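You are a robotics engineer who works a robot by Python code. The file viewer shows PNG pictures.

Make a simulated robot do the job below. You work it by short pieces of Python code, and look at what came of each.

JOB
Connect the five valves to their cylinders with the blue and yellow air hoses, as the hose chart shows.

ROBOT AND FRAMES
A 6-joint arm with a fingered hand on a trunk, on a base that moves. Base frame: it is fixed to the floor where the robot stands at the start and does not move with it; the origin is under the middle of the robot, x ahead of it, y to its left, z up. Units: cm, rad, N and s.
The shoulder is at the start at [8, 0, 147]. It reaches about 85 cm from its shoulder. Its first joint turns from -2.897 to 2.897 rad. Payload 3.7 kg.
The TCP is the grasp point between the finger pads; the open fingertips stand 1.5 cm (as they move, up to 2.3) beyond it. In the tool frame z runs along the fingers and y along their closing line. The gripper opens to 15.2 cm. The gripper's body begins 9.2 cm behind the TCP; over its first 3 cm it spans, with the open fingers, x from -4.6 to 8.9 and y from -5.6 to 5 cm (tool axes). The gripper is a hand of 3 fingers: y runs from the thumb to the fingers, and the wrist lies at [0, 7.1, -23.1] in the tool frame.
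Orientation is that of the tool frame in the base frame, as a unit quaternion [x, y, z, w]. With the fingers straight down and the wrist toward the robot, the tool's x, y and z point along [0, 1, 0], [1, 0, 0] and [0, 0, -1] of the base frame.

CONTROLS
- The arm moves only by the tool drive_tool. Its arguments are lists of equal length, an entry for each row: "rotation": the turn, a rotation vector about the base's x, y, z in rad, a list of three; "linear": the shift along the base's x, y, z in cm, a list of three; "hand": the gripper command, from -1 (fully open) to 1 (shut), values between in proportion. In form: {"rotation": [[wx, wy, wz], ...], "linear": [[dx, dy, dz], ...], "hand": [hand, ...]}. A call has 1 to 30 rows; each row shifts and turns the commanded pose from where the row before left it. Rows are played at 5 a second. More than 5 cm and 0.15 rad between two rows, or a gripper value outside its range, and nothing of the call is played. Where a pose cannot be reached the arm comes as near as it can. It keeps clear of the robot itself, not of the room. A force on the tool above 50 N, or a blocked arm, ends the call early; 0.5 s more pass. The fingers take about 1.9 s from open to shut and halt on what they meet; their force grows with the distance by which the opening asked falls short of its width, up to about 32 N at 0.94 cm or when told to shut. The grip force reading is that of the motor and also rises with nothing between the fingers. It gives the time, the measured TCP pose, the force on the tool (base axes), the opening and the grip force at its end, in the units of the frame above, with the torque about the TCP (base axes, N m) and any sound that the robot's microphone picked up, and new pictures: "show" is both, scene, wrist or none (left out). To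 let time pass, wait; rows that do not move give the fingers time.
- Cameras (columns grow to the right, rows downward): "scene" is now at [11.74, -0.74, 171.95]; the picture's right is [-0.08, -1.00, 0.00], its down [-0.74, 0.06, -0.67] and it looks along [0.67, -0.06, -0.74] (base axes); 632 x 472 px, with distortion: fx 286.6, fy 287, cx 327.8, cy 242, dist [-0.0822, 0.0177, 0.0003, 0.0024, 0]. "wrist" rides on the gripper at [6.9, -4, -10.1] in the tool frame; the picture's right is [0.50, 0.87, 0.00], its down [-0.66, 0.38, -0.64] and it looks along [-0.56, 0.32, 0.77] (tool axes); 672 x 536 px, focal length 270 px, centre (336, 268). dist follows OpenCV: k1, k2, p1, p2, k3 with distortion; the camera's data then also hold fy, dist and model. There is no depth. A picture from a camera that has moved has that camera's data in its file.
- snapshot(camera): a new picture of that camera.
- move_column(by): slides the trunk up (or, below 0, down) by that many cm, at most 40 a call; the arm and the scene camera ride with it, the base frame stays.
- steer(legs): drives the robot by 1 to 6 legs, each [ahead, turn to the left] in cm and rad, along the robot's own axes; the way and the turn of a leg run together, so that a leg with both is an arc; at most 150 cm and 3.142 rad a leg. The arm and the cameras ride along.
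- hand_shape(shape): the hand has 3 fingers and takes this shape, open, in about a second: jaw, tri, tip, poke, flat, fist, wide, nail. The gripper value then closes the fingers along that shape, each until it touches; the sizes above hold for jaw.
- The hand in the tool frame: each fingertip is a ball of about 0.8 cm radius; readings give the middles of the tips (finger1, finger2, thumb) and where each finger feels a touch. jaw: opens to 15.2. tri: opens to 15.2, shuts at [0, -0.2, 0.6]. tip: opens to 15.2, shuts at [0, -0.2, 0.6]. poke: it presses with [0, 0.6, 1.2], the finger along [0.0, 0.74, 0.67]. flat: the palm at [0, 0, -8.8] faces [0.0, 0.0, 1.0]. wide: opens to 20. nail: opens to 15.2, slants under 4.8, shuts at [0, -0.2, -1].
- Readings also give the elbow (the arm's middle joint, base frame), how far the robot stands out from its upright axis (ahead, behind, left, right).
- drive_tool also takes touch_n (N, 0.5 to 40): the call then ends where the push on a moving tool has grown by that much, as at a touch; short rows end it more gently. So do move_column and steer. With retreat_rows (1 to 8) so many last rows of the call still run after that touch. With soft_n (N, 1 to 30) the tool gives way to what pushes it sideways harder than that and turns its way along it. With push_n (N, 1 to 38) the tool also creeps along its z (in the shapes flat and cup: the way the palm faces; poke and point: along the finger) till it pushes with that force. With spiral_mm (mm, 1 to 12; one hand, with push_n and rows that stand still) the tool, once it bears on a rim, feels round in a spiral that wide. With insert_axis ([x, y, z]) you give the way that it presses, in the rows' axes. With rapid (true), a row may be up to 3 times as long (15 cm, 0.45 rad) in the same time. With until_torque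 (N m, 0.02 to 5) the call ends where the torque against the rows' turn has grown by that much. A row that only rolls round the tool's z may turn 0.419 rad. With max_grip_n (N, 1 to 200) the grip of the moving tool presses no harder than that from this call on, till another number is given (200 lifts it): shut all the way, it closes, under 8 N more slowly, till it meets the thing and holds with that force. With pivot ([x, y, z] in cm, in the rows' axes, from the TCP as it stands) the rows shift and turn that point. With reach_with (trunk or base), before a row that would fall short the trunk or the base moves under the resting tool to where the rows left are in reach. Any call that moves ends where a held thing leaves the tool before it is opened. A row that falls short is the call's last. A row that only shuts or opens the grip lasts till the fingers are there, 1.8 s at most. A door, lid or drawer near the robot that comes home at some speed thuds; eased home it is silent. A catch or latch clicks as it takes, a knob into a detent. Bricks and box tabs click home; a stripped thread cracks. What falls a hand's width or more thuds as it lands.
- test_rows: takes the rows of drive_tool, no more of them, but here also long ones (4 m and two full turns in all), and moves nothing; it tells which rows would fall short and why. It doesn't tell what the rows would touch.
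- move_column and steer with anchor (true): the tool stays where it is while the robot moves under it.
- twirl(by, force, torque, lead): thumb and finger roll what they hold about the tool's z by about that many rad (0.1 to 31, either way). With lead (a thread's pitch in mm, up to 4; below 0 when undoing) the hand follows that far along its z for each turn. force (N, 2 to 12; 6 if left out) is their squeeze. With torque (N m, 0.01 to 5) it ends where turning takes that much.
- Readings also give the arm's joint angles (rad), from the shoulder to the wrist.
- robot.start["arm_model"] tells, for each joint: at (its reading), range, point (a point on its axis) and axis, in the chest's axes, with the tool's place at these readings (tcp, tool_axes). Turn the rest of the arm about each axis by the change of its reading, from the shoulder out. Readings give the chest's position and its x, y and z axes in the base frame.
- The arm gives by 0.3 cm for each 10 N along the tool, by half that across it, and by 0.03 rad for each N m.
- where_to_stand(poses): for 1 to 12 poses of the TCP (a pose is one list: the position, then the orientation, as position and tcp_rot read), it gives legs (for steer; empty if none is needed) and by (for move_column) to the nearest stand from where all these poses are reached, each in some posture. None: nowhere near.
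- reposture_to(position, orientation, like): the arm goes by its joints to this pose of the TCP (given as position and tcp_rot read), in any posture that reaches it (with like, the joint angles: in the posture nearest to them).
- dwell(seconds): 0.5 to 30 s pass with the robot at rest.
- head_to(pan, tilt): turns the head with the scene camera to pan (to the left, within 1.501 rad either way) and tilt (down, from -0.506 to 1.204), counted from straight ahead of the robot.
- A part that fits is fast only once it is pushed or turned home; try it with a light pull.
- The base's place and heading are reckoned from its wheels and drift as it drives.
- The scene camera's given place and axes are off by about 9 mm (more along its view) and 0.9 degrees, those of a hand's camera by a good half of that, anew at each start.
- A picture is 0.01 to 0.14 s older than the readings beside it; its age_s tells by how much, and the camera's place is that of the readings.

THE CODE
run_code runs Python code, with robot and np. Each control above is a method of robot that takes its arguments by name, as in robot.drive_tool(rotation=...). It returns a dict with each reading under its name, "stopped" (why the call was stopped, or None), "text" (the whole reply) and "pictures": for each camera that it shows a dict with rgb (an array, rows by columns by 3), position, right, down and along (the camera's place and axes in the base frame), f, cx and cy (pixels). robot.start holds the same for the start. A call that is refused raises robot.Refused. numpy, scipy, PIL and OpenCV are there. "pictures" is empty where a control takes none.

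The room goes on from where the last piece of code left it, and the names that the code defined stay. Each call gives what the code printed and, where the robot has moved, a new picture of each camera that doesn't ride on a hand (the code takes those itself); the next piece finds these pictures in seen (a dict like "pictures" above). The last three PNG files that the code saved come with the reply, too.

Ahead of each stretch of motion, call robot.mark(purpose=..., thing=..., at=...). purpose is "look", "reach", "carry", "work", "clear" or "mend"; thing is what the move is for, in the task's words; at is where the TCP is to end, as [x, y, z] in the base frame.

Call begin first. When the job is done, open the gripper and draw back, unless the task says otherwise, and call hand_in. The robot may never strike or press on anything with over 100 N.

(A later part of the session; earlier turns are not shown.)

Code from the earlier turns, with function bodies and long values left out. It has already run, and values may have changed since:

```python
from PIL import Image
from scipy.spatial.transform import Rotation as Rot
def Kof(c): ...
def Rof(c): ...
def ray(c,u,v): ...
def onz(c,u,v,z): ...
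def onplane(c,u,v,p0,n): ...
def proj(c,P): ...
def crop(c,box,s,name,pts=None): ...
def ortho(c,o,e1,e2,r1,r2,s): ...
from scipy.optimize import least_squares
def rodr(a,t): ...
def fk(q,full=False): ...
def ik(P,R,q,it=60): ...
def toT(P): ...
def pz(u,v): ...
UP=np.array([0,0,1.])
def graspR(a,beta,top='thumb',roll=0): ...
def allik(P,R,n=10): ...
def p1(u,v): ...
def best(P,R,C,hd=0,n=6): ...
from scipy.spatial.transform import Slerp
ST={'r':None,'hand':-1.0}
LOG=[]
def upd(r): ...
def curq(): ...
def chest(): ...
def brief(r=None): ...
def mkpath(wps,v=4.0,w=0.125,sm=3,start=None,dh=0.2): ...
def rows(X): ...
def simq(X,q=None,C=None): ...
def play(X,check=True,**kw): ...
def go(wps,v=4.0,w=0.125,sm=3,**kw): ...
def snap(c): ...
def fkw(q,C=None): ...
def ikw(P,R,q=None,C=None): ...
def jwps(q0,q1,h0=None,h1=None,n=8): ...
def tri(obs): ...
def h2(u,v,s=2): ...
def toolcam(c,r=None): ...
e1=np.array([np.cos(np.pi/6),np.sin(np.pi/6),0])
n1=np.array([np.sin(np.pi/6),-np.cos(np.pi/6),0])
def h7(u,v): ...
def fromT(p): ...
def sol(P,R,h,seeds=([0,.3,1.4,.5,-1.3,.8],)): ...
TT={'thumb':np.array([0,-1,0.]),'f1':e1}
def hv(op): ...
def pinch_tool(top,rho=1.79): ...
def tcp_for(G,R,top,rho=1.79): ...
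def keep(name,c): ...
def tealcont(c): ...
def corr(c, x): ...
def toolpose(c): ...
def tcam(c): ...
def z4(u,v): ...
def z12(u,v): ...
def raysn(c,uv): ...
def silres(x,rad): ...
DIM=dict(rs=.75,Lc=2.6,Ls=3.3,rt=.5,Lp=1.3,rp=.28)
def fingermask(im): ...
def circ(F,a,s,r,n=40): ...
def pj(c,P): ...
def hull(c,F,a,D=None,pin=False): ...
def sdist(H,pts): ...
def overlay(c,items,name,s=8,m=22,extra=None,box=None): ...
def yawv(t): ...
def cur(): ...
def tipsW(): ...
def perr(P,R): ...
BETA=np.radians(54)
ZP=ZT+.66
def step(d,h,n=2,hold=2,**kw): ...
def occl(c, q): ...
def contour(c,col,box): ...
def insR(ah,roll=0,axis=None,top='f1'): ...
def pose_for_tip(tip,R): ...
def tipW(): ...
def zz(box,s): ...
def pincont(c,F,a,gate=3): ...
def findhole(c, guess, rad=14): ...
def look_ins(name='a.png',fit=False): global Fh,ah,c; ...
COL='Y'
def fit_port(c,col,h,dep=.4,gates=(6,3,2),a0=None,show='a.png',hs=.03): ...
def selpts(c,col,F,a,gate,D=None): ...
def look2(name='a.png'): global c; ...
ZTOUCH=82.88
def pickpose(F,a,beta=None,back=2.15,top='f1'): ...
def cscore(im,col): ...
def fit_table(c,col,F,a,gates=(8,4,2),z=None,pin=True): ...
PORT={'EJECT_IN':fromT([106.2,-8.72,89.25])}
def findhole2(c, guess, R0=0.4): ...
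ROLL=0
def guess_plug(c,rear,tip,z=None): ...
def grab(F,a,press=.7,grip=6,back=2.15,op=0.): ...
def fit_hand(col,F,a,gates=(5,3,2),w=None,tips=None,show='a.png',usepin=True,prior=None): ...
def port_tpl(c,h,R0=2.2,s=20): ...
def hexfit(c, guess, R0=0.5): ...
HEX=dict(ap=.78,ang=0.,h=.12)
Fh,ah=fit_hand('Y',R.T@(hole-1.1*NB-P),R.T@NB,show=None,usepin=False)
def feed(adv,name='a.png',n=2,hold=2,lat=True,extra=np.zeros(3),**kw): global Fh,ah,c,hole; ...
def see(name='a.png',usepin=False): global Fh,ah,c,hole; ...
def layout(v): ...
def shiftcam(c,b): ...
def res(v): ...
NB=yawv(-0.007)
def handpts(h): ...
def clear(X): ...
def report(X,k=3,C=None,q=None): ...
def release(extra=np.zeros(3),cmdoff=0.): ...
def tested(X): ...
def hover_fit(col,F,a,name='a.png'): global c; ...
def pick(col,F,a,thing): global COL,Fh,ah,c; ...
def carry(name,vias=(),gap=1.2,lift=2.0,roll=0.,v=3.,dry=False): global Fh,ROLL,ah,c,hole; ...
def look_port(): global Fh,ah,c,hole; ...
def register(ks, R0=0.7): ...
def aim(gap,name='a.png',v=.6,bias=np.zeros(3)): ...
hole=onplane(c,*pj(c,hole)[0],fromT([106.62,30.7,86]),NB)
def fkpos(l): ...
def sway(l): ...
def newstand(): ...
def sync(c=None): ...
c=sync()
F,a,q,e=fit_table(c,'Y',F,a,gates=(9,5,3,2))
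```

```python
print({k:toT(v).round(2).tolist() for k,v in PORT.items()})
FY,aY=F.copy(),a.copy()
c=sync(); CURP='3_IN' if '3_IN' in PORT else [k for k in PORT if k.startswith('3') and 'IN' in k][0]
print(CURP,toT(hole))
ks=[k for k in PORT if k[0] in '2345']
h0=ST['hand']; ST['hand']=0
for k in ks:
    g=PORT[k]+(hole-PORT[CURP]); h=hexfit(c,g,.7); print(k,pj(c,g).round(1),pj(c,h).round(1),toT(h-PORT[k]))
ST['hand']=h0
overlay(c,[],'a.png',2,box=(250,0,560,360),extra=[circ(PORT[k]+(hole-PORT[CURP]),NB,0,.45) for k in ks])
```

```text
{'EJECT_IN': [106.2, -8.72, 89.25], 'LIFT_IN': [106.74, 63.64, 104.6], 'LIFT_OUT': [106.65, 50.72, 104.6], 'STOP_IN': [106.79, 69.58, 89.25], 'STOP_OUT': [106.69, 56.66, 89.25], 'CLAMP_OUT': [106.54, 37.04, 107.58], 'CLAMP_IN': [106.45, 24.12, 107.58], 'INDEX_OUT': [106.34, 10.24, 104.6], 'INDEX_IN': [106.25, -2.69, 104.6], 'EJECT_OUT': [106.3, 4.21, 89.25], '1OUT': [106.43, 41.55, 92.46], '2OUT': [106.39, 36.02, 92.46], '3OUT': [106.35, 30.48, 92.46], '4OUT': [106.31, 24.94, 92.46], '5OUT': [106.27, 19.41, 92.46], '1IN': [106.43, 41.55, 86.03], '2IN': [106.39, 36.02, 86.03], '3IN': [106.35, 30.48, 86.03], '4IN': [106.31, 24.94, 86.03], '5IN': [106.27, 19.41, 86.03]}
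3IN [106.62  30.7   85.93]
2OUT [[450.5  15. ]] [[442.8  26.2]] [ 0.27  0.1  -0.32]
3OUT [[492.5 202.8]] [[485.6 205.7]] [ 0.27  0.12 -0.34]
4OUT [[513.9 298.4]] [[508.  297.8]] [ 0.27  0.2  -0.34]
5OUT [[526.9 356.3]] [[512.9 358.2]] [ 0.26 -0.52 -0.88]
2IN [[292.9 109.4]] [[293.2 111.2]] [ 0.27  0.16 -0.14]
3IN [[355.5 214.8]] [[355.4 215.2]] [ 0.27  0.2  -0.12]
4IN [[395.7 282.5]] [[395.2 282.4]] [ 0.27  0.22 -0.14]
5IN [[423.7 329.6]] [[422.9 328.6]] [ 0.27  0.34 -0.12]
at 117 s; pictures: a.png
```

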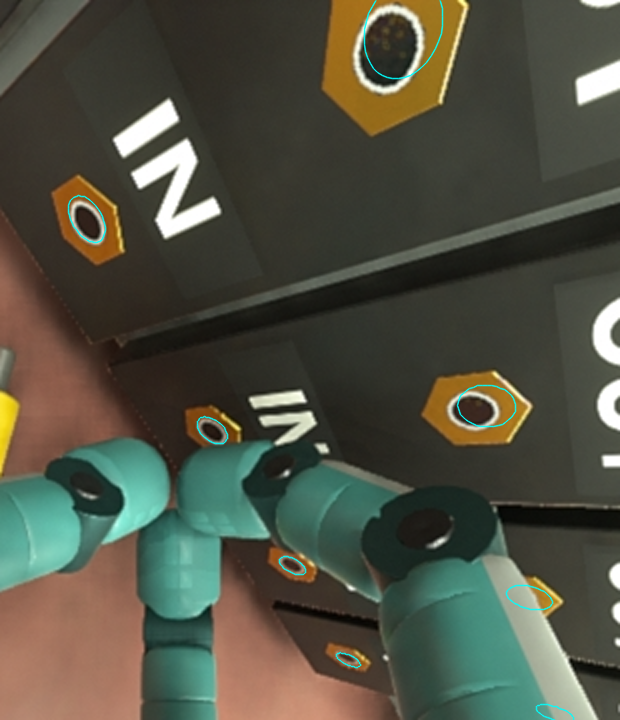

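```python
for i in range(1,6):
    for k,z in (('IN',85.89),('OUT',92.13)):
        y=30.66-(i-3)*5.52; PORT[f'{i}{k}']=fromT([106.63+.007*(y-30.66),y,z])
F,a=FY,aY
Pg,Rg=pickpose(F,a); P,R=cur()
Rm=Slerp([0,1],Rot.from_matrix([R,Rg]))(.5).as_matrix()
X=mkpath([(fromT([101.9,31.8,86.6]),Rm,hv(2.0)),(Pg+1.3*UP,Rg,hv(2.6))],v=1.5,w=.11,sm=2)
report(X,1)
assert clear(X)[1:,0].min()>.8
robot.mark(purpose="mend",thing="yellow air hose plug that fell in front of valve 3",at=Pg.tolist())
r=play(tested(X)); brief()
F,a=hover_fit('Y',F,a)
```

```text
[[ -0.14   0.07   1.53   0.58  -1.07   0.76   0.   103.62  30.65  86.85   0.42   3.1 ]
 [ -0.13   0.07   1.53   0.62  -1.1    0.7    0.   103.28  30.88  86.8    0.72   3.02]
 [ -0.09   0.06   1.53   0.67  -1.17   0.59   0.   102.59  31.34  86.7    1.35   2.87]
 [ -0.06   0.07   1.51   0.71  -1.24   0.48   0.   102.09  31.84  86.5    1.8    2.62]
 [ -0.04   0.1    1.47   0.74  -1.3    0.37   0.   101.97  32.43  86.11   1.89   2.18]
 [ -0.02   0.13   1.4    0.77  -1.36   0.26   0.   102.05  33.05  85.63   1.81   1.65]
 [ -0.01   0.15   1.36   0.78  -1.38   0.21   0.   102.08  33.36  85.38   1.77   1.38]
 [ -0.01   0.15   1.36   0.78  -1.38   0.21   0.   102.08  33.36  85.38   1.77   1.38]]
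Traceback (most recent call last):
  File "code92", line 9, in <module>
    assert clear(X)[1:,0].min()>.8
           ^^^^^^^^^^^^^^^^^^^^^^^
AssertionError
at 117 s; pictures: none, as the robot has not moved
```

```python
robot.mark(purpose="mend",thing="yellow air hose plug that fell in front of valve 3",at=Pg.tolist())
r=play(tested(X)); brief()
F,a=hover_fit('Y',F,a)
Image.fromarray(c['rgb']).save('b.png')
```

```text
t 118.9 stop None P [107.19, 9.16, 85.43] F [0.0, -0.5, 0.5] w 2.71 ff 0.0 q [-0.01, 0.159, 0.0, 1.353, 0.778, -1.377, 0.209] chest z 139.9
   fingertips [[1.73, 0.98, 0.54], [-1.79, 1.0, 0.6], [0.01, -2.13, 0.56]]
   joints allow a turn about the tool's z of [2.269, -3.491]
plug [104.13  34.39  82.56] [0.89 0.46 0.  ] 0.51 116
at 119 s; pictures: scene, a.png, b.png
```

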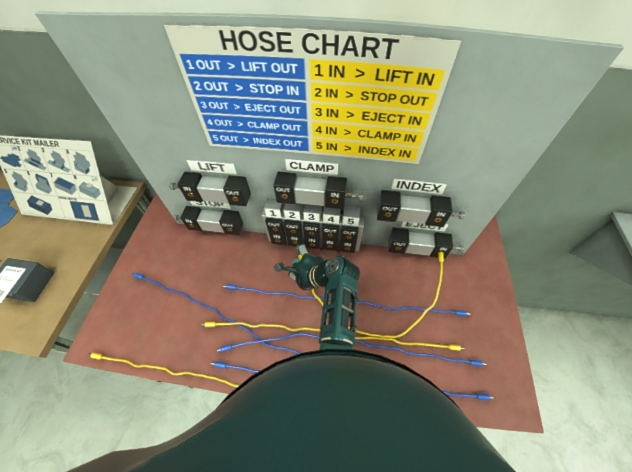

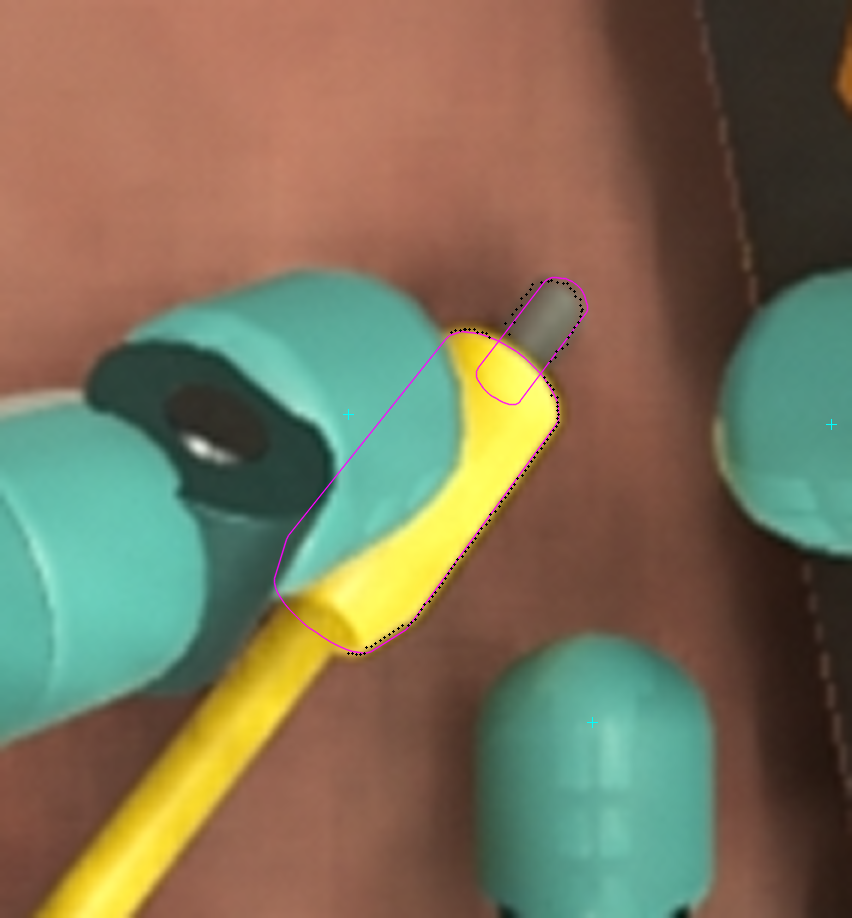

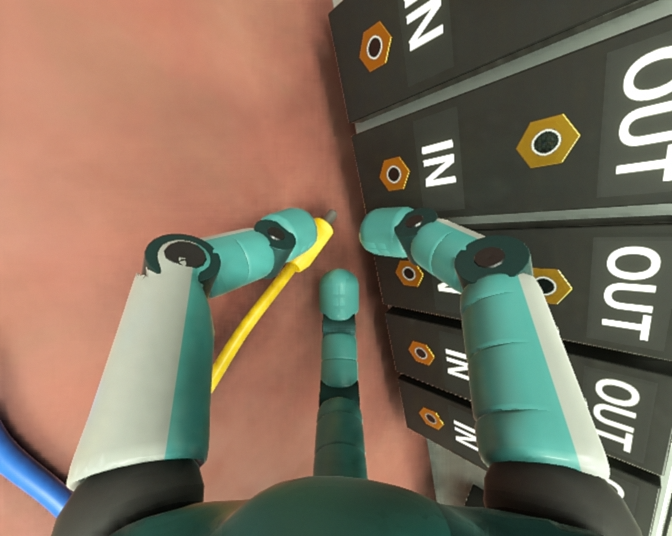

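```python
def reg(ks,R0=.5,d0=np.zeros(3),show=None):
    uv=np.array([pj(c,hexfit(c,PORT[k]+d0,R0))[0] for k in ks]); P_=np.array([PORT[k] for k in ks])
    s=least_squares(lambda d:(pj(c,P_+d)-uv).ravel(),d0,loss='soft_l1'); print('shift',toT(s.x),'res',s.fun.round(1))
    if show: overlay(c,[],show,2,box=(250,0,672,536),extra=[circ(PORT[k]+s.x,NB,0,.45) for k in ks])
    return s.x
reg(['1IN','2IN','2OUT','4IN','5IN'])
def pick(col,F,a,thing,purpose="reach"):
    global Fh,ah,c,COL
    COL=col; robot.mark(purpose=purpose,thing=thing,at=pickpose(F,a)[0].tolist())
    c=grab(F,a,grip=6,op=0.); P,R=cur()
    Fh,ah=fit_hand(col,R.T@(F-P),R.T@a,show='c.png')
    t=ST['r'].get('touch',[None]*3); assert t[1] is not None and t[2] is not None
pick('Y',F,a,"yellow air hose plug that fell in front of valve 3","mend")
carry('3IN',dry=True)
```

```text
shift [ 0.11  0.09 -0.03] res [ 0.2  0.9  0.  -0.3 -0.3 -1.   0.1  0.2  0.2  0.7]
t 120.8 stop None P [107.13, 9.32, 83.8] F [-1.9, 0.5, 8.7] w 2.18 ff 5.8 q [-0.003, 0.183, 0.0, 1.248, 0.796, -1.339, 0.126] chest z 140.02
   mean force [-1.65, 0.45, 7.75]
   fingertips [[0.85, 0.53, 0.18], [-1.35, 0.85, 0.39], [0.05, -1.52, 0.44]]
   touch [None, [-1.3, 0.29, 0.61], [-0.41, -1.34, 1.07]]
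   joints allow a turn about the tool's z of [2.269, -3.491]
tips [[102.86, 33.77, 84.48], [102.74, 32.17, 82.94], [101.52, 34.64, 82.94]]
inhand F [0.2  0.22 2.31] a [0.46 0.3  0.84] beta 57.1 lat -1.6 d [1.76 1.39 1.39] back [1.39 2.13 2.15] n 60 23 rms 0.25
[[ -0.     0.18   1.24   0.8   -1.33   0.12   0.   102.19  33.47  83.57   2.36   0.1 ]
 [ -0.01   0.16   1.34   0.79  -1.37   0.19   0.   102.09  33.34  85.27   2.45   1.79]
 [ -0.08   0.01   1.56   0.72  -1.16   0.49   0.   100.77  31.66  86.72   3.7    3.25]
 [ -0.13  -0.01   1.57   0.65  -1.02   0.66   0.   101.65  30.71  86.96   2.82   3.49]
 [ -0.13   0.01   1.56   0.65  -1.01   0.65   0.   102.04  30.71  86.91   2.42   3.43]]
at 121 s; pictures: scene, c.png
```

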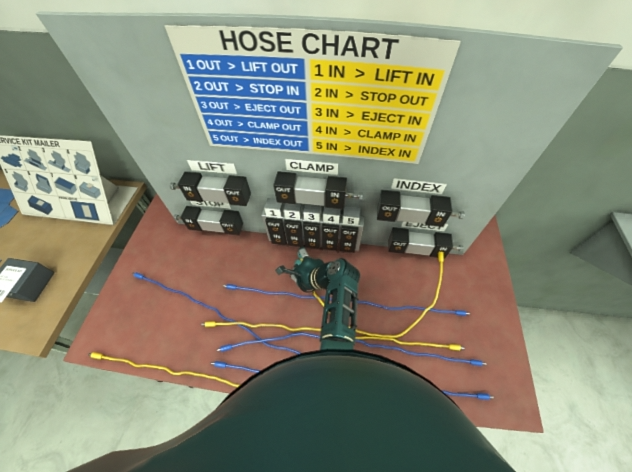

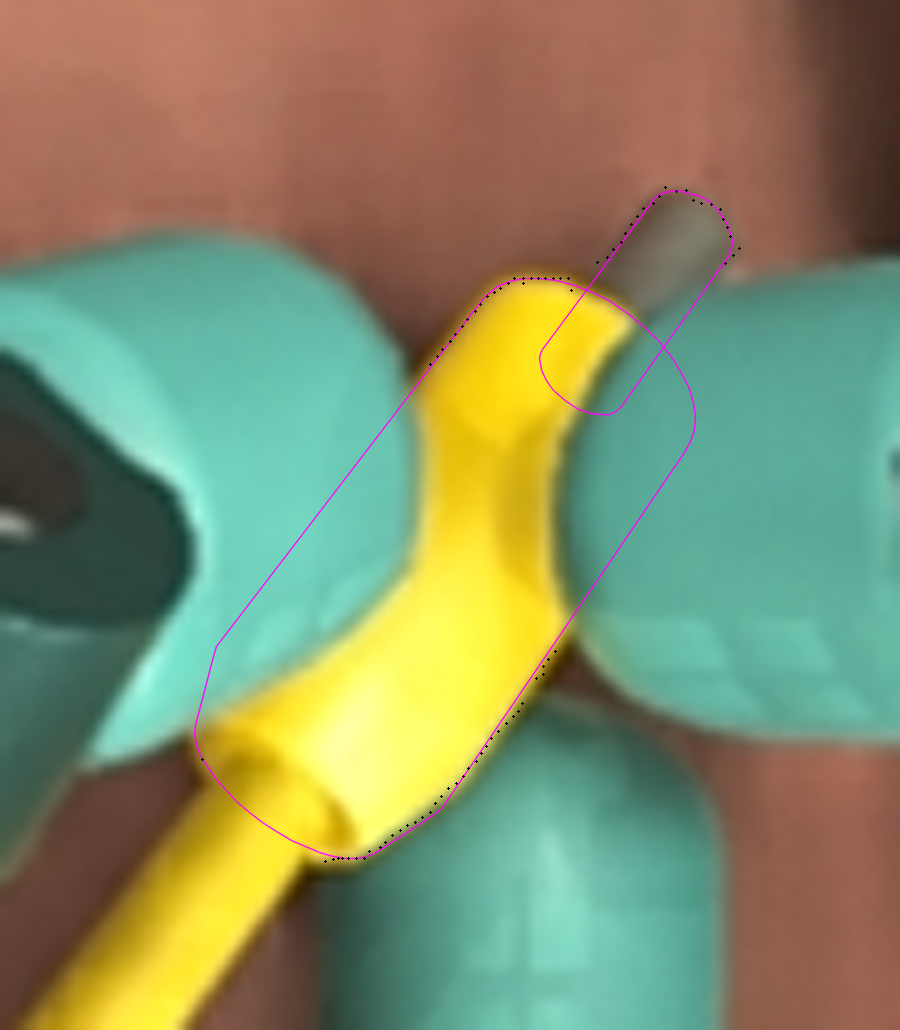

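```python
r=step([0,0,.35],1.0,n=2,hold=2)
c=sync(); Fh,ah=fit_hand(COL,Fh,ah,show='c.png')
```

```text
t 121.7 stop None P [107.12, 9.3, 83.83] F [-0.5, 0.4, 2.6] w 2.06 ff 5.0 q [-0.005, 0.182, 0.0, 1.257, 0.792, -1.344, 0.136] chest z 140.04
   mean force [-0.8, 0.22, 2.41]
   fingertips [[0.71, 0.5, 0.12], [-1.35, 0.85, 0.39], [0.05, -1.52, 0.44]]
   touch [None, [-1.2, 0.16, 0.49], [-0.35, -1.2, 0.79]]
   joints allow a turn about the tool's z of [2.269, -3.665]
inhand F [0.2  0.22 2.31] a [0.47 0.3  0.83] beta 55.9 lat -1.5 d [1.71 1.4  1.39] back [1.48 2.13 2.14] n 50 24 rms 0.26
at 122 s; pictures: scene, c.png
```

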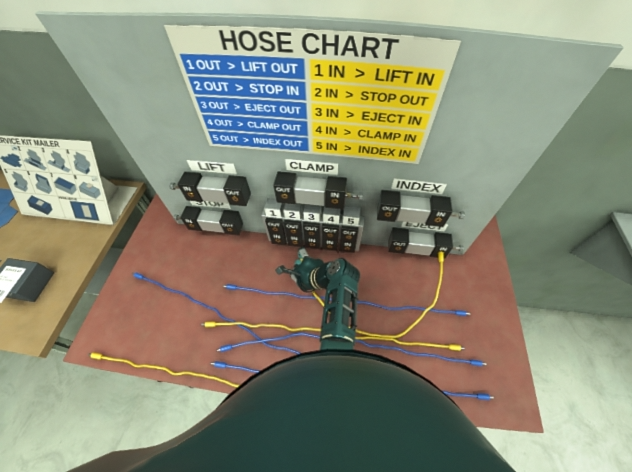

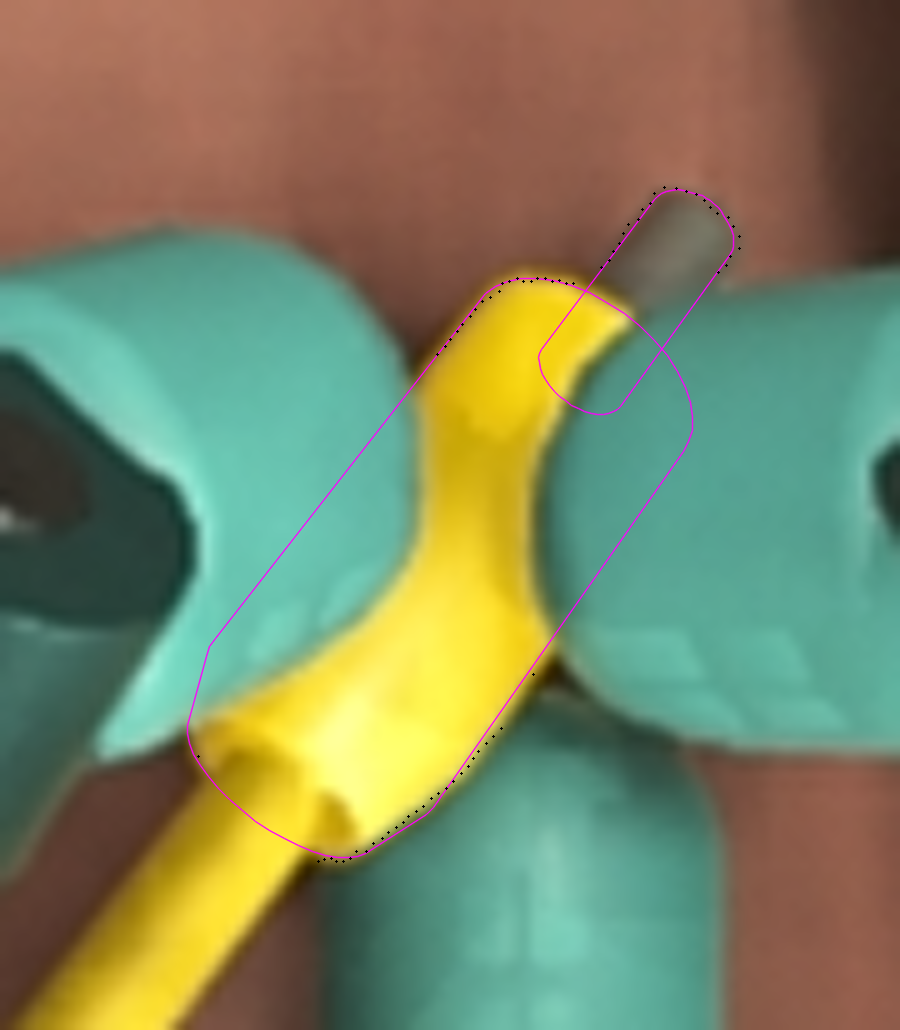

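```python
PORT0={k:v.copy() for k,v in PORT.items()}
for k in PORT:
    if k[0] in '12345': PORT[k]=PORT[k]+fromT([.04,.03,-.01])
carry('3IN',lift=1.8,v=2.5)
CURP='3IN'; reg(['2IN','2OUT','3OUT','4IN','5IN'])
```

```text
t 124.2 stop None P [106.46, 6.58, 86.97] F [-0.1, -0.4, -0.2] w 1.91 ff 2.9 q [-0.124, 0.016, 0.0, 1.566, 0.642, -1.045, 0.682] chest z 139.93
   fingertips [[1.12, 0.63, 0.31], [-1.39, 0.84, 0.55], [0.01, -1.65, 0.51]]
   touch [None, [-1.07, 0.05, 0.65], [-0.38, -1.01, 0.62]]
   joints allow a turn about the tool's z of [1.222, -4.363]
inhand F [0.32 0.19 2.32] a [0.51 0.3  0.8 ] beta 53.6 lat -0.3 d [1.92 1.43 1.44] back [1.08 2.11 2.17] n 72 23 rms 0.28
hole [106.67  30.69  85.9 ] tip-hole [-1.14  0.09  0.08] axis [1.   0.02 0.04]
shift [ 0.02 -0.03 -0.01] res [ 0.5  0.4 -0.8 -0.2 -0.1 -0.6  1.9  0.3  0.1  0.8]
at 124 s; pictures: scene, a.png
```

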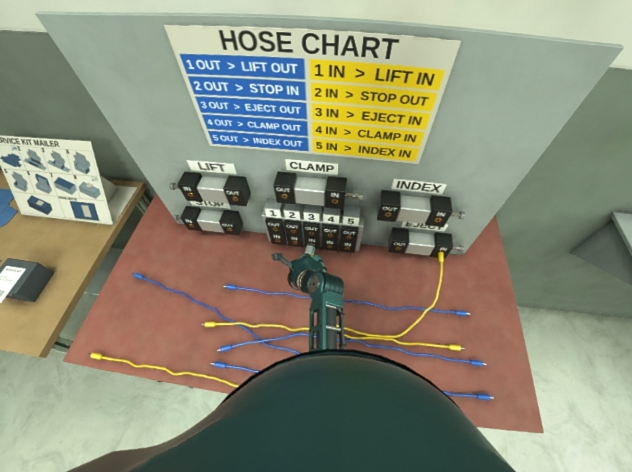

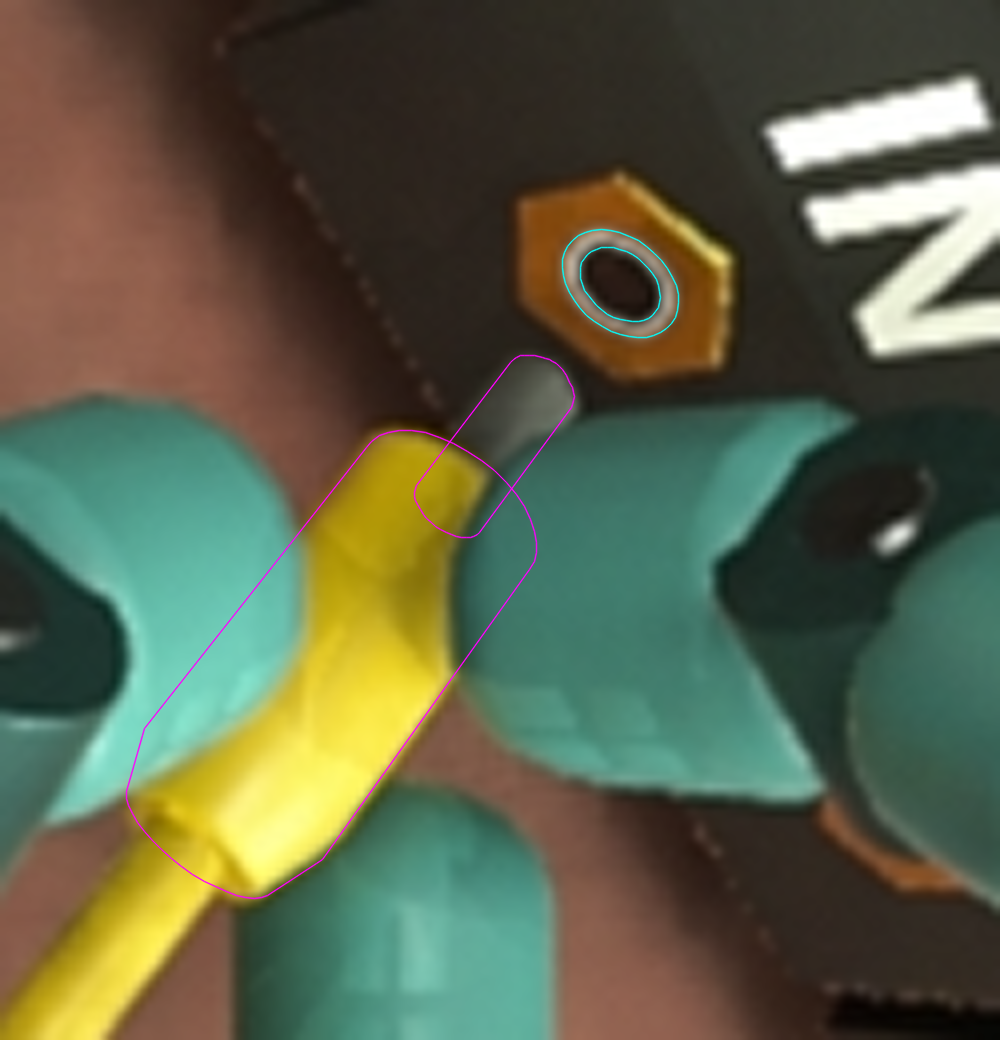

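```python
def aim(gap,name='a.png',v=.6,bias=np.zeros(3),**kw):
    Ri=insR(ah,ROLL); r=go([(pose_for_tip(hole-gap*NB+bias,Ri),Ri,None)],v=v,sm=1,**kw); brief(); see(name,usepin=True)
aim(.2,max_grip_n=9)
```

```text
t 125.0 stop None P [107.37, 6.39, 86.96] F [-0.2, 0.5, 0.4] w 1.86 ff 3.8 q [-0.138, 0.056, 0.0, 1.548, 0.595, -1.072, 0.759] chest z 139.93
   fingertips [[1.02, 0.56, 0.29], [-1.37, 0.79, 0.48], [-0.01, -1.48, 0.47]]
   touch [None, [-1.17, 0.16, 0.59], [-0.36, -1.12, 0.58]]
   joints allow a turn about the tool's z of [1.222, -4.538]
inhand F [0.35 0.19 2.37] a [0.54 0.29 0.79] beta 52.2 lat 1.3 d [1.87 1.35 1.34] back [1.17 2.25 2.18] n 67 27 rms 0.36
hole [106.67  30.63  85.84] tip-hole [-0.21  0.07  0.05] axis [1.   0.02 0.02] F [-0.31  0.44  0.4 ]
at 125 s; pictures: scene, a.png
```

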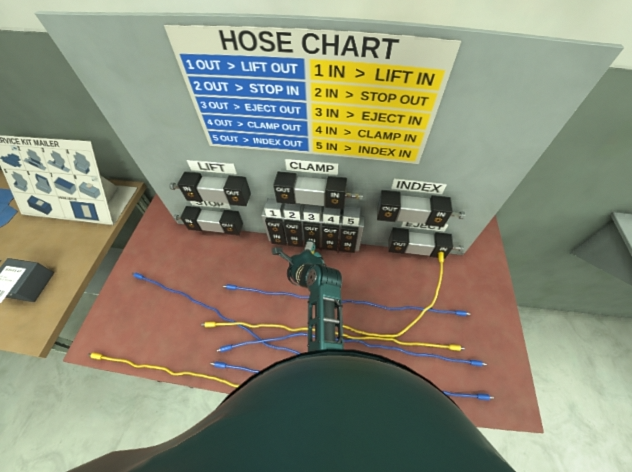

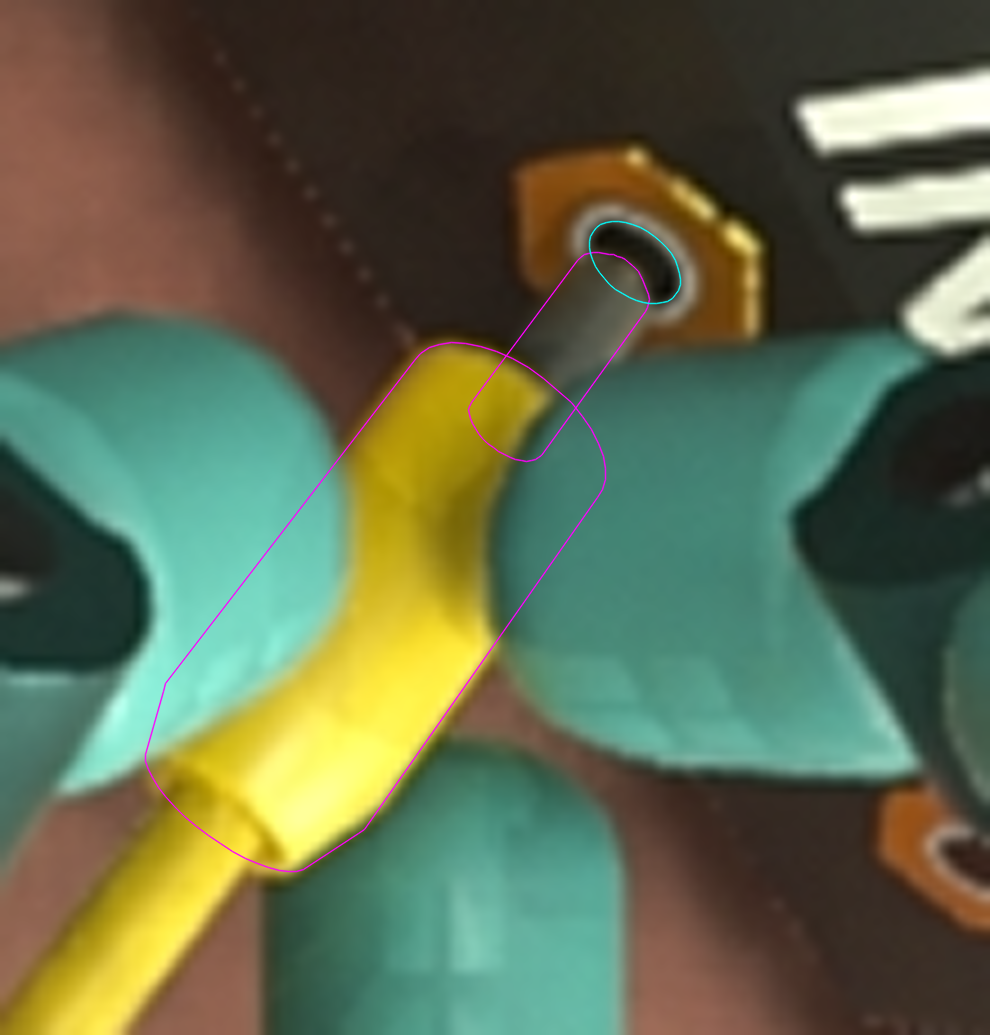

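```python
feed(.3,n=1,hold=0)
```

```text
t 125.9 stop None P [107.56, 6.43, 87.12] F [-3.4, 0.9, 0.4] w 1.9 ff 7.3 q [-0.134, 0.063, 0.0, 1.541, 0.597, -1.075, 0.757] chest z 139.95
   fingertips [[0.92, 0.47, 0.21], [-1.37, 0.79, 0.48], [-0.01, -1.48, 0.47]]
   touch [None, [-1.13, 0.12, 0.53], [-0.39, -1.01, 0.65]]
   joints allow a turn about the tool's z of [1.222, -4.538]
inhand F [0.25 0.13 2.29] a [0.54 0.28 0.79] beta 52.6 lat 1.4 d [1.86 1.35 1.35] back [1.19 2.12 2.04] n 67 0 rms 0.23
hole [106.67  30.65  85.9 ] tip-hole [-0.17  0.02  0.03] axis [1.   0.02 0.01] F [-3.52  0.1   0.4 ]
at 126 s; pictures: scene, a.png
```

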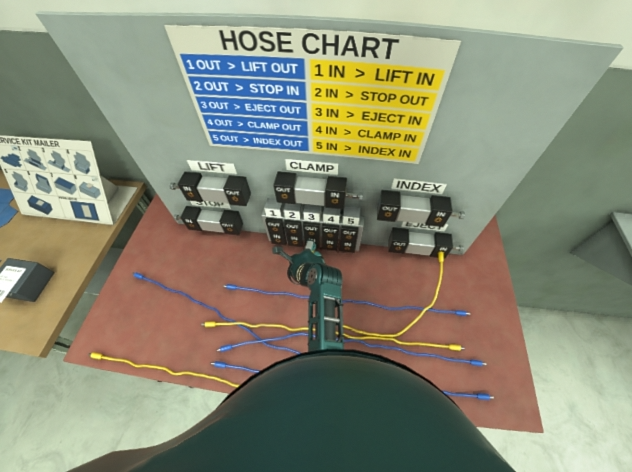

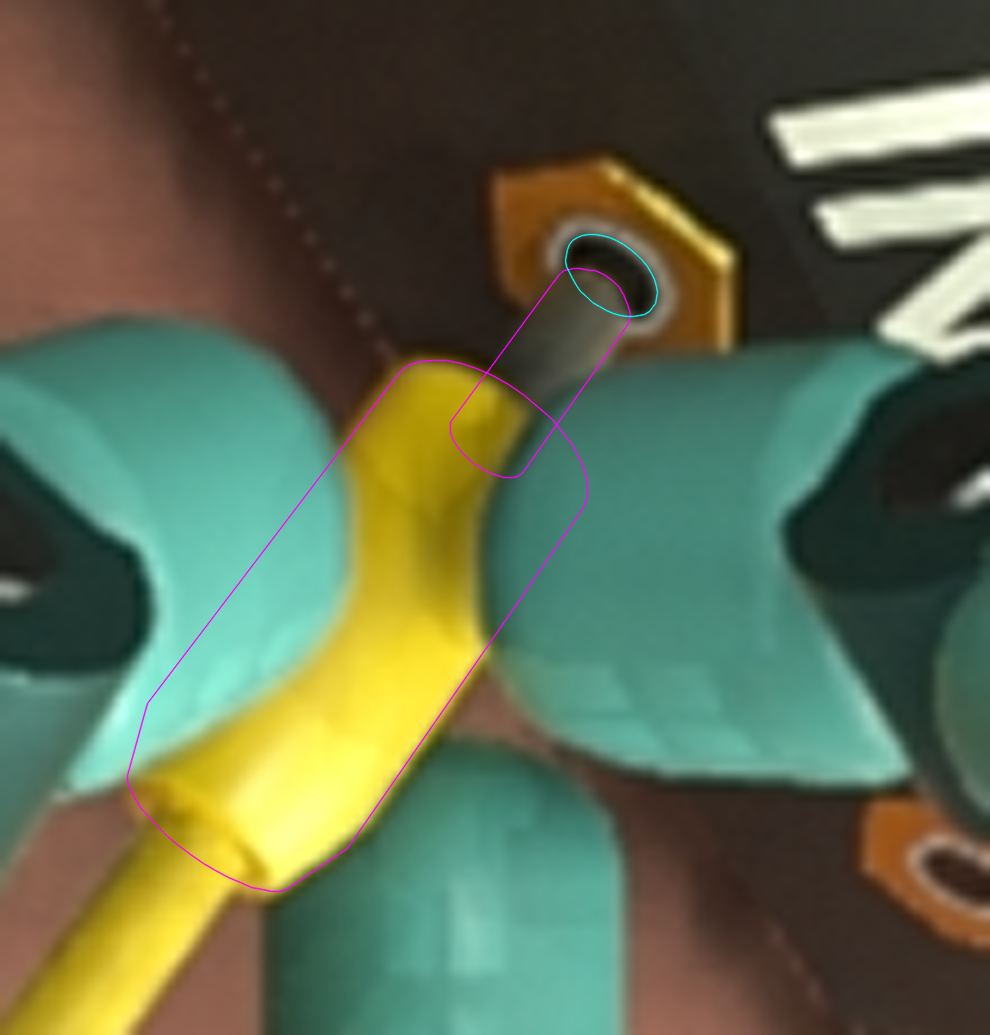

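```python
def replane(dx):
    global hole
    ray=hole-c['position']; hole=hole+ray*dx/(ray@NB); print('hole',toT(hole),'tip-hole',toT(tipW()-hole))
replane((tipW()-hole)@NB)
e=hole-tipW(); e-=NB*(e@NB)
lin=[(-.3*NB).tolist(),e.tolist()]
r=upd(robot.drive_tool(rotation=[[0,0,0]]*2,linear=lin,hand=[1,1])); brief(); see('a.png',usepin=True)
```

```text
hole [106.5   30.77  86.09] tip-hole [-0.   -0.1  -0.16]
t 126.8 stop None P [107.41, 6.45, 87.16] F [0.9, 0.1, -0.6] w 1.65 ff 3.9 q [-0.14, 0.056, 0.0, 1.553, 0.593, -1.077, 0.763] chest z 139.95
   fingertips [[0.69, 0.43, 0.31], [-1.37, 0.79, 0.48], [-0.01, -1.48, 0.47]]
   touch [None, [-1.06, 0.22, 0.6], [-0.38, -1.07, 0.54]]
   joints allow a turn about the tool's z of [1.222, -4.538]
inhand F [0.4  0.13 2.23] a [0.61 0.28 0.74] beta 48.0 lat 3.6 d [1.59 1.35 1.36] back [1.16 2.19 2.01] n 49 32 rms 0.39
hole [106.5   30.77  85.99] tip-hole [-0.14  0.1   0.25] axis [0.99 0.05 0.1 ] F [ 0.85  0.3  -0.6 ]
at 127 s; pictures: scene, a.png
```

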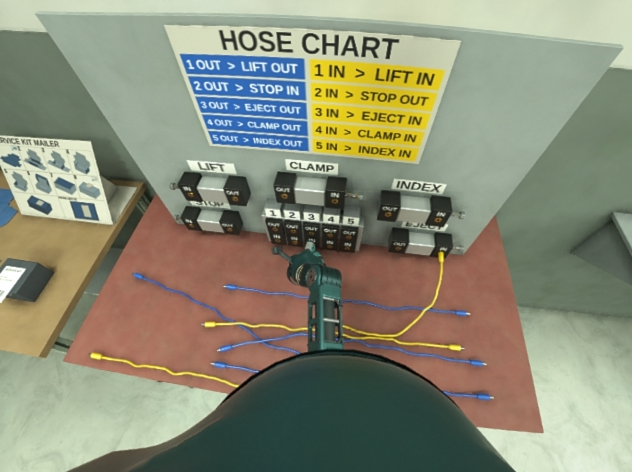

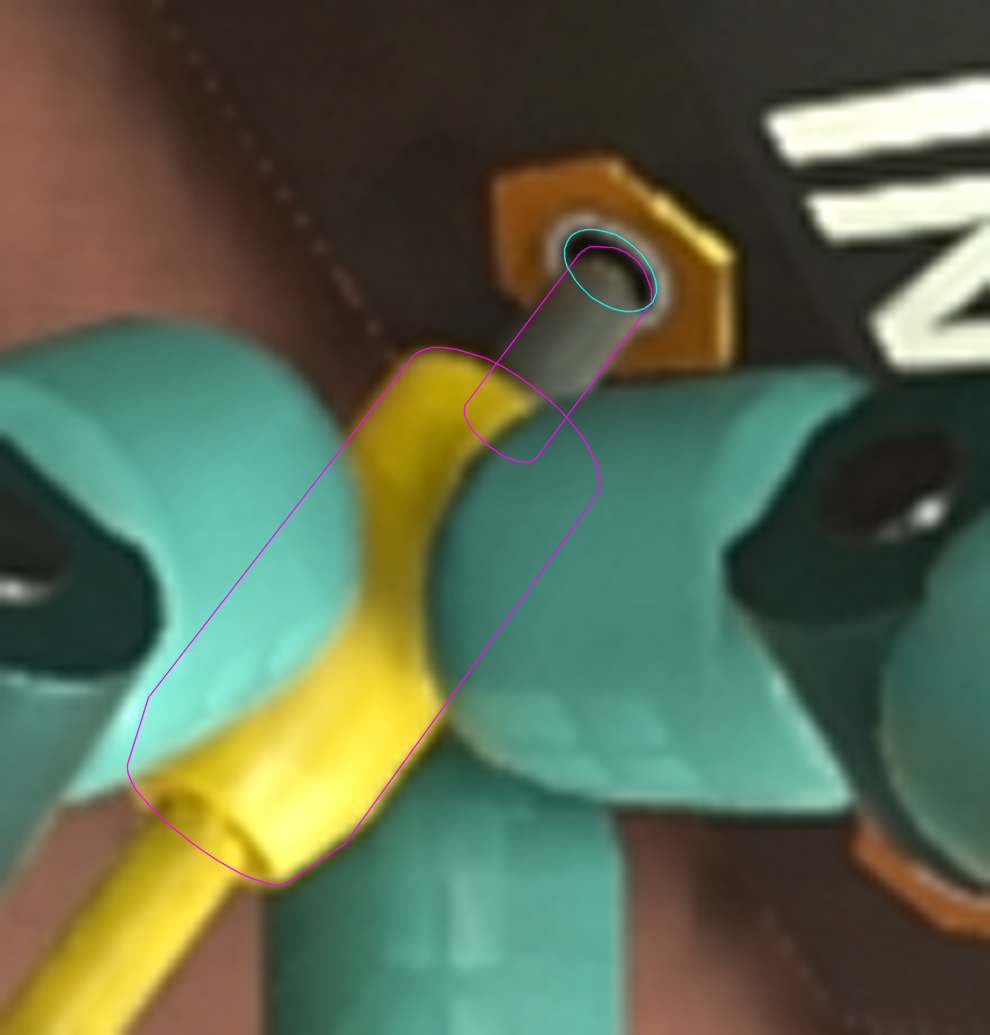

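```python
feed(.3,n=2,hold=0,lat=False)
```

```text
t 127.7 stop None P [107.71, 6.33, 86.99] F [-0.9, -1.2, 0.4] w 1.57 ff 4.2 q [-0.14, 0.066, 0.0, 1.539, 0.595, -1.073, 0.761] chest z 139.95
   fingertips [[0.92, 0.51, 0.43], [-1.35, 0.85, 0.6], [-0.01, -1.48, 0.47]]
   touch [None, [-1.09, 0.23, 0.6], [-0.49, -1.0, 0.64]]
   joints allow a turn about the tool's z of [1.222, -4.538]
inhand F [0.36 0.15 2.27] a [0.6  0.29 0.74] beta 47.9 lat 2.9 d [1.72 1.38 1.38] back [0.92 2.07 2.03] n 63 0 rms 0.25
hole [106.5   30.79  86.01] tip-hole [0.17 0.06 0.14] axis [0.99 0.04 0.1 ] F [-0.6  -1.37  0.4 ]
at 128 s; pictures: scene, a.png
```

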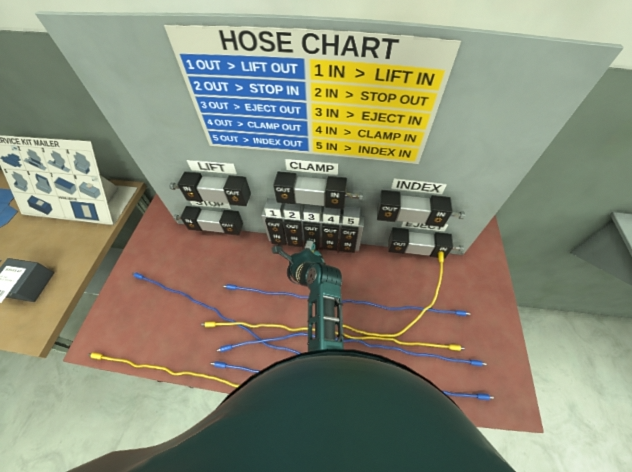

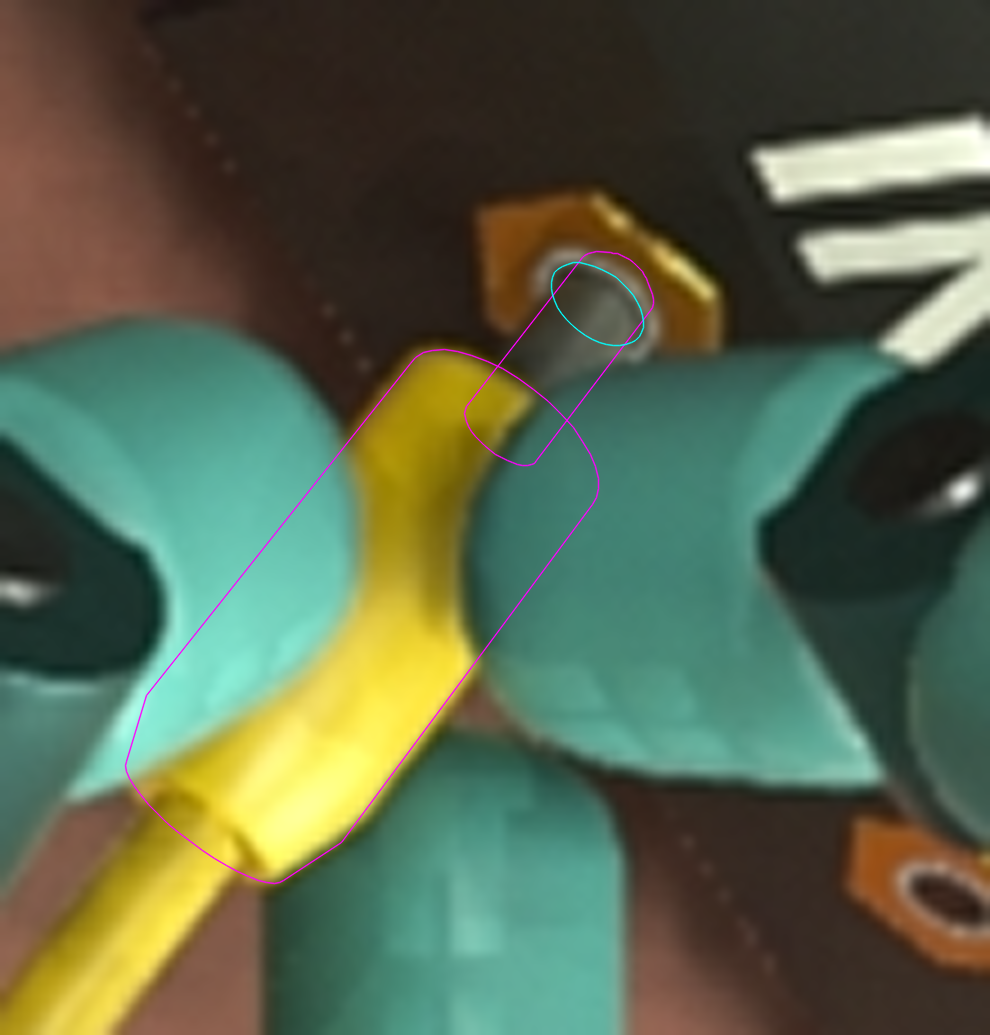

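```python
feed(.3,n=2,hold=0,lat=False)
Fp,ap,dep=fit_port(c,COL,hole,show='b.png')
```

```text
t 128.6 stop None P [107.79, 6.41, 86.95] F [-4.1, 0.4, 0.4] w 1.53 ff 8.9 q [-0.14, 0.073, 0.0, 1.534, 0.593, -1.077, 0.763] chest z 139.95
   fingertips [[0.54, 0.27, 0.14], [-1.34, 0.75, 0.54], [0.02, -1.36, 0.49]]
   touch [None, [-1.04, 0.21, 0.56], [-0.41, -0.89, 0.64]]
   joints allow a turn about the tool's z of [1.222, -4.538]
inhand F [0.31 0.16 2.21] a [0.6  0.3  0.74] beta 48.1 lat 2.1 d [1.57 1.29 1.3 ] back [1.37 2.05 1.91] n 46 0 rms 0.19
hole [106.5   30.73  85.97] tip-hole [0.23 0.11 0.22] axis [1.   0.03 0.09] F [-4.08 -0.55  0.4 ]
depth 0.24 yaw,pitch [-0.6  0.1] off [0. 0.] n 44
at 129 s; pictures: scene, a.png, b.png
```

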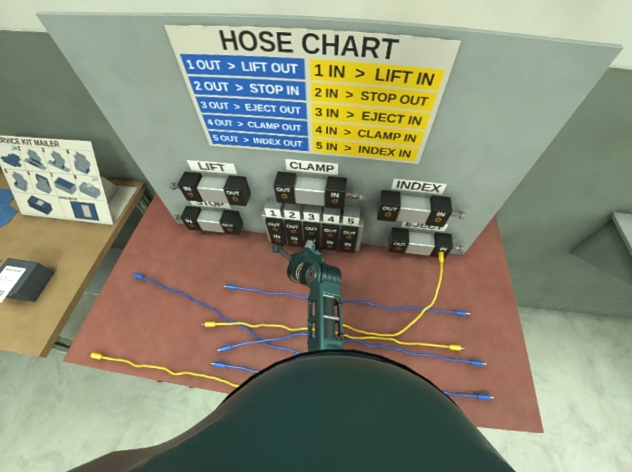

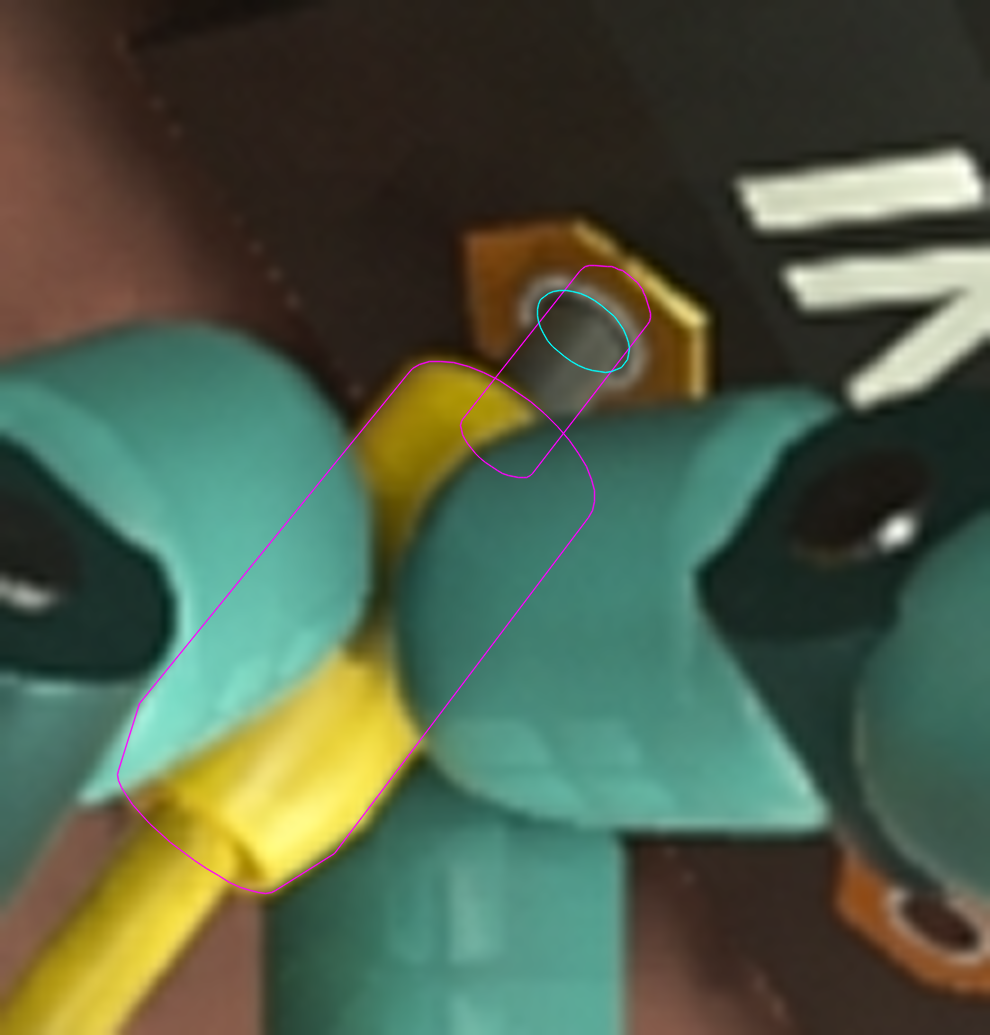

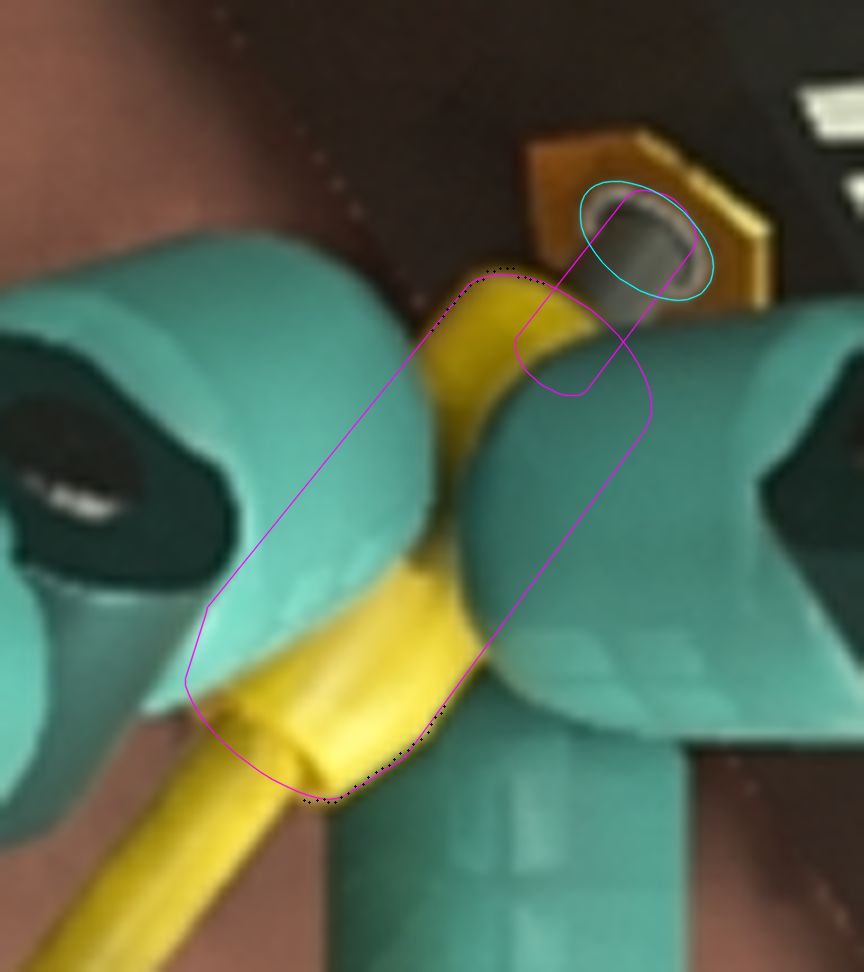

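```python
def regrip1(name='a.png',dry=False,beta=68,off=(-3.0,.1,-.3)):
    global c,hole,Fp,ap,dep
    P,R=cur(); R2=graspR(NB,np.radians(beta),'f1',ROLL); P2=hole+fromT(np.array(off))-.5*R2[:,2]
    h0=ST['hand']; ST['hand']=hv(3.6)
    X=mkpath([(P2,R2,None)],v=.5,w=.12,sm=1,start=(P+.12*NB,R)); X=np.r_[X[:1],X]
    if dry: report(X,1); ST['hand']=h0; return
    robot.mark(purpose="work",thing="the hose plug in its port: firm grip for pressing it home",at=(P2+1.0*NB).tolist())
    r=play(X); brief(); c=sync(); hole=hexfit(c,hole,.4); print('hole',toT(hole))
    Fp,ap,dep=fit_port(c,COL,hole,show=name,gates=(10,6,3,2))
    P,R=cur(); G=Fp-1.9*ap; print('sleeve pt - tips centre',toT(G-tipsW().mean(0)))
regrip1(dry=True)
regrip1()
```

```text
[[ -0.14   0.08   1.53   0.59  -1.08   0.76   0.   103.57  30.79  87.1   -0.2    2.89]
 [ -0.14   0.08   1.53   0.59  -1.08   0.76   0.   103.57  30.79  87.1   -0.2    2.89]
 [ -0.15   0.04   1.51   0.63  -0.95   0.67   0.   103.39  30.8   86.69   0.13   2.46]
 [ -0.16   0.01   1.46   0.68  -0.82   0.56   0.   103.21  30.82  86.27   0.48   2.04]
 [ -0.17  -0.01   1.41   0.77  -0.69   0.42   0.   103.03  30.84  85.86   0.84   1.51]
 [ -0.17  -0.01   1.41   0.77  -0.69   0.42   0.   103.03  30.84  85.86   0.84   1.51]]
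t 130.8 stop None P [107.61, 6.43, 85.78] F [-0.1, 0.5, -0.8] w 3.68 ff 0.1 q [-0.166, -0.01, 0.0, 1.395, 0.782, -0.679, 0.4] chest z 140.08
   fingertips [[2.23, 1.28, 0.65], [-2.35, 1.37, 0.59], [-0.05, -2.65, 0.59]]
   joints allow a turn about the tool's z of [1.396, -4.363]
hole [106.5   30.79  86.05]
depth 0.04 yaw,pitch [-3.8 -1.6] off [ 0.01 -0.  ] n 145
sleeve pt - tips centre [-0.43  0.28  0.62]
at 131 s; pictures: scene, a.png
```

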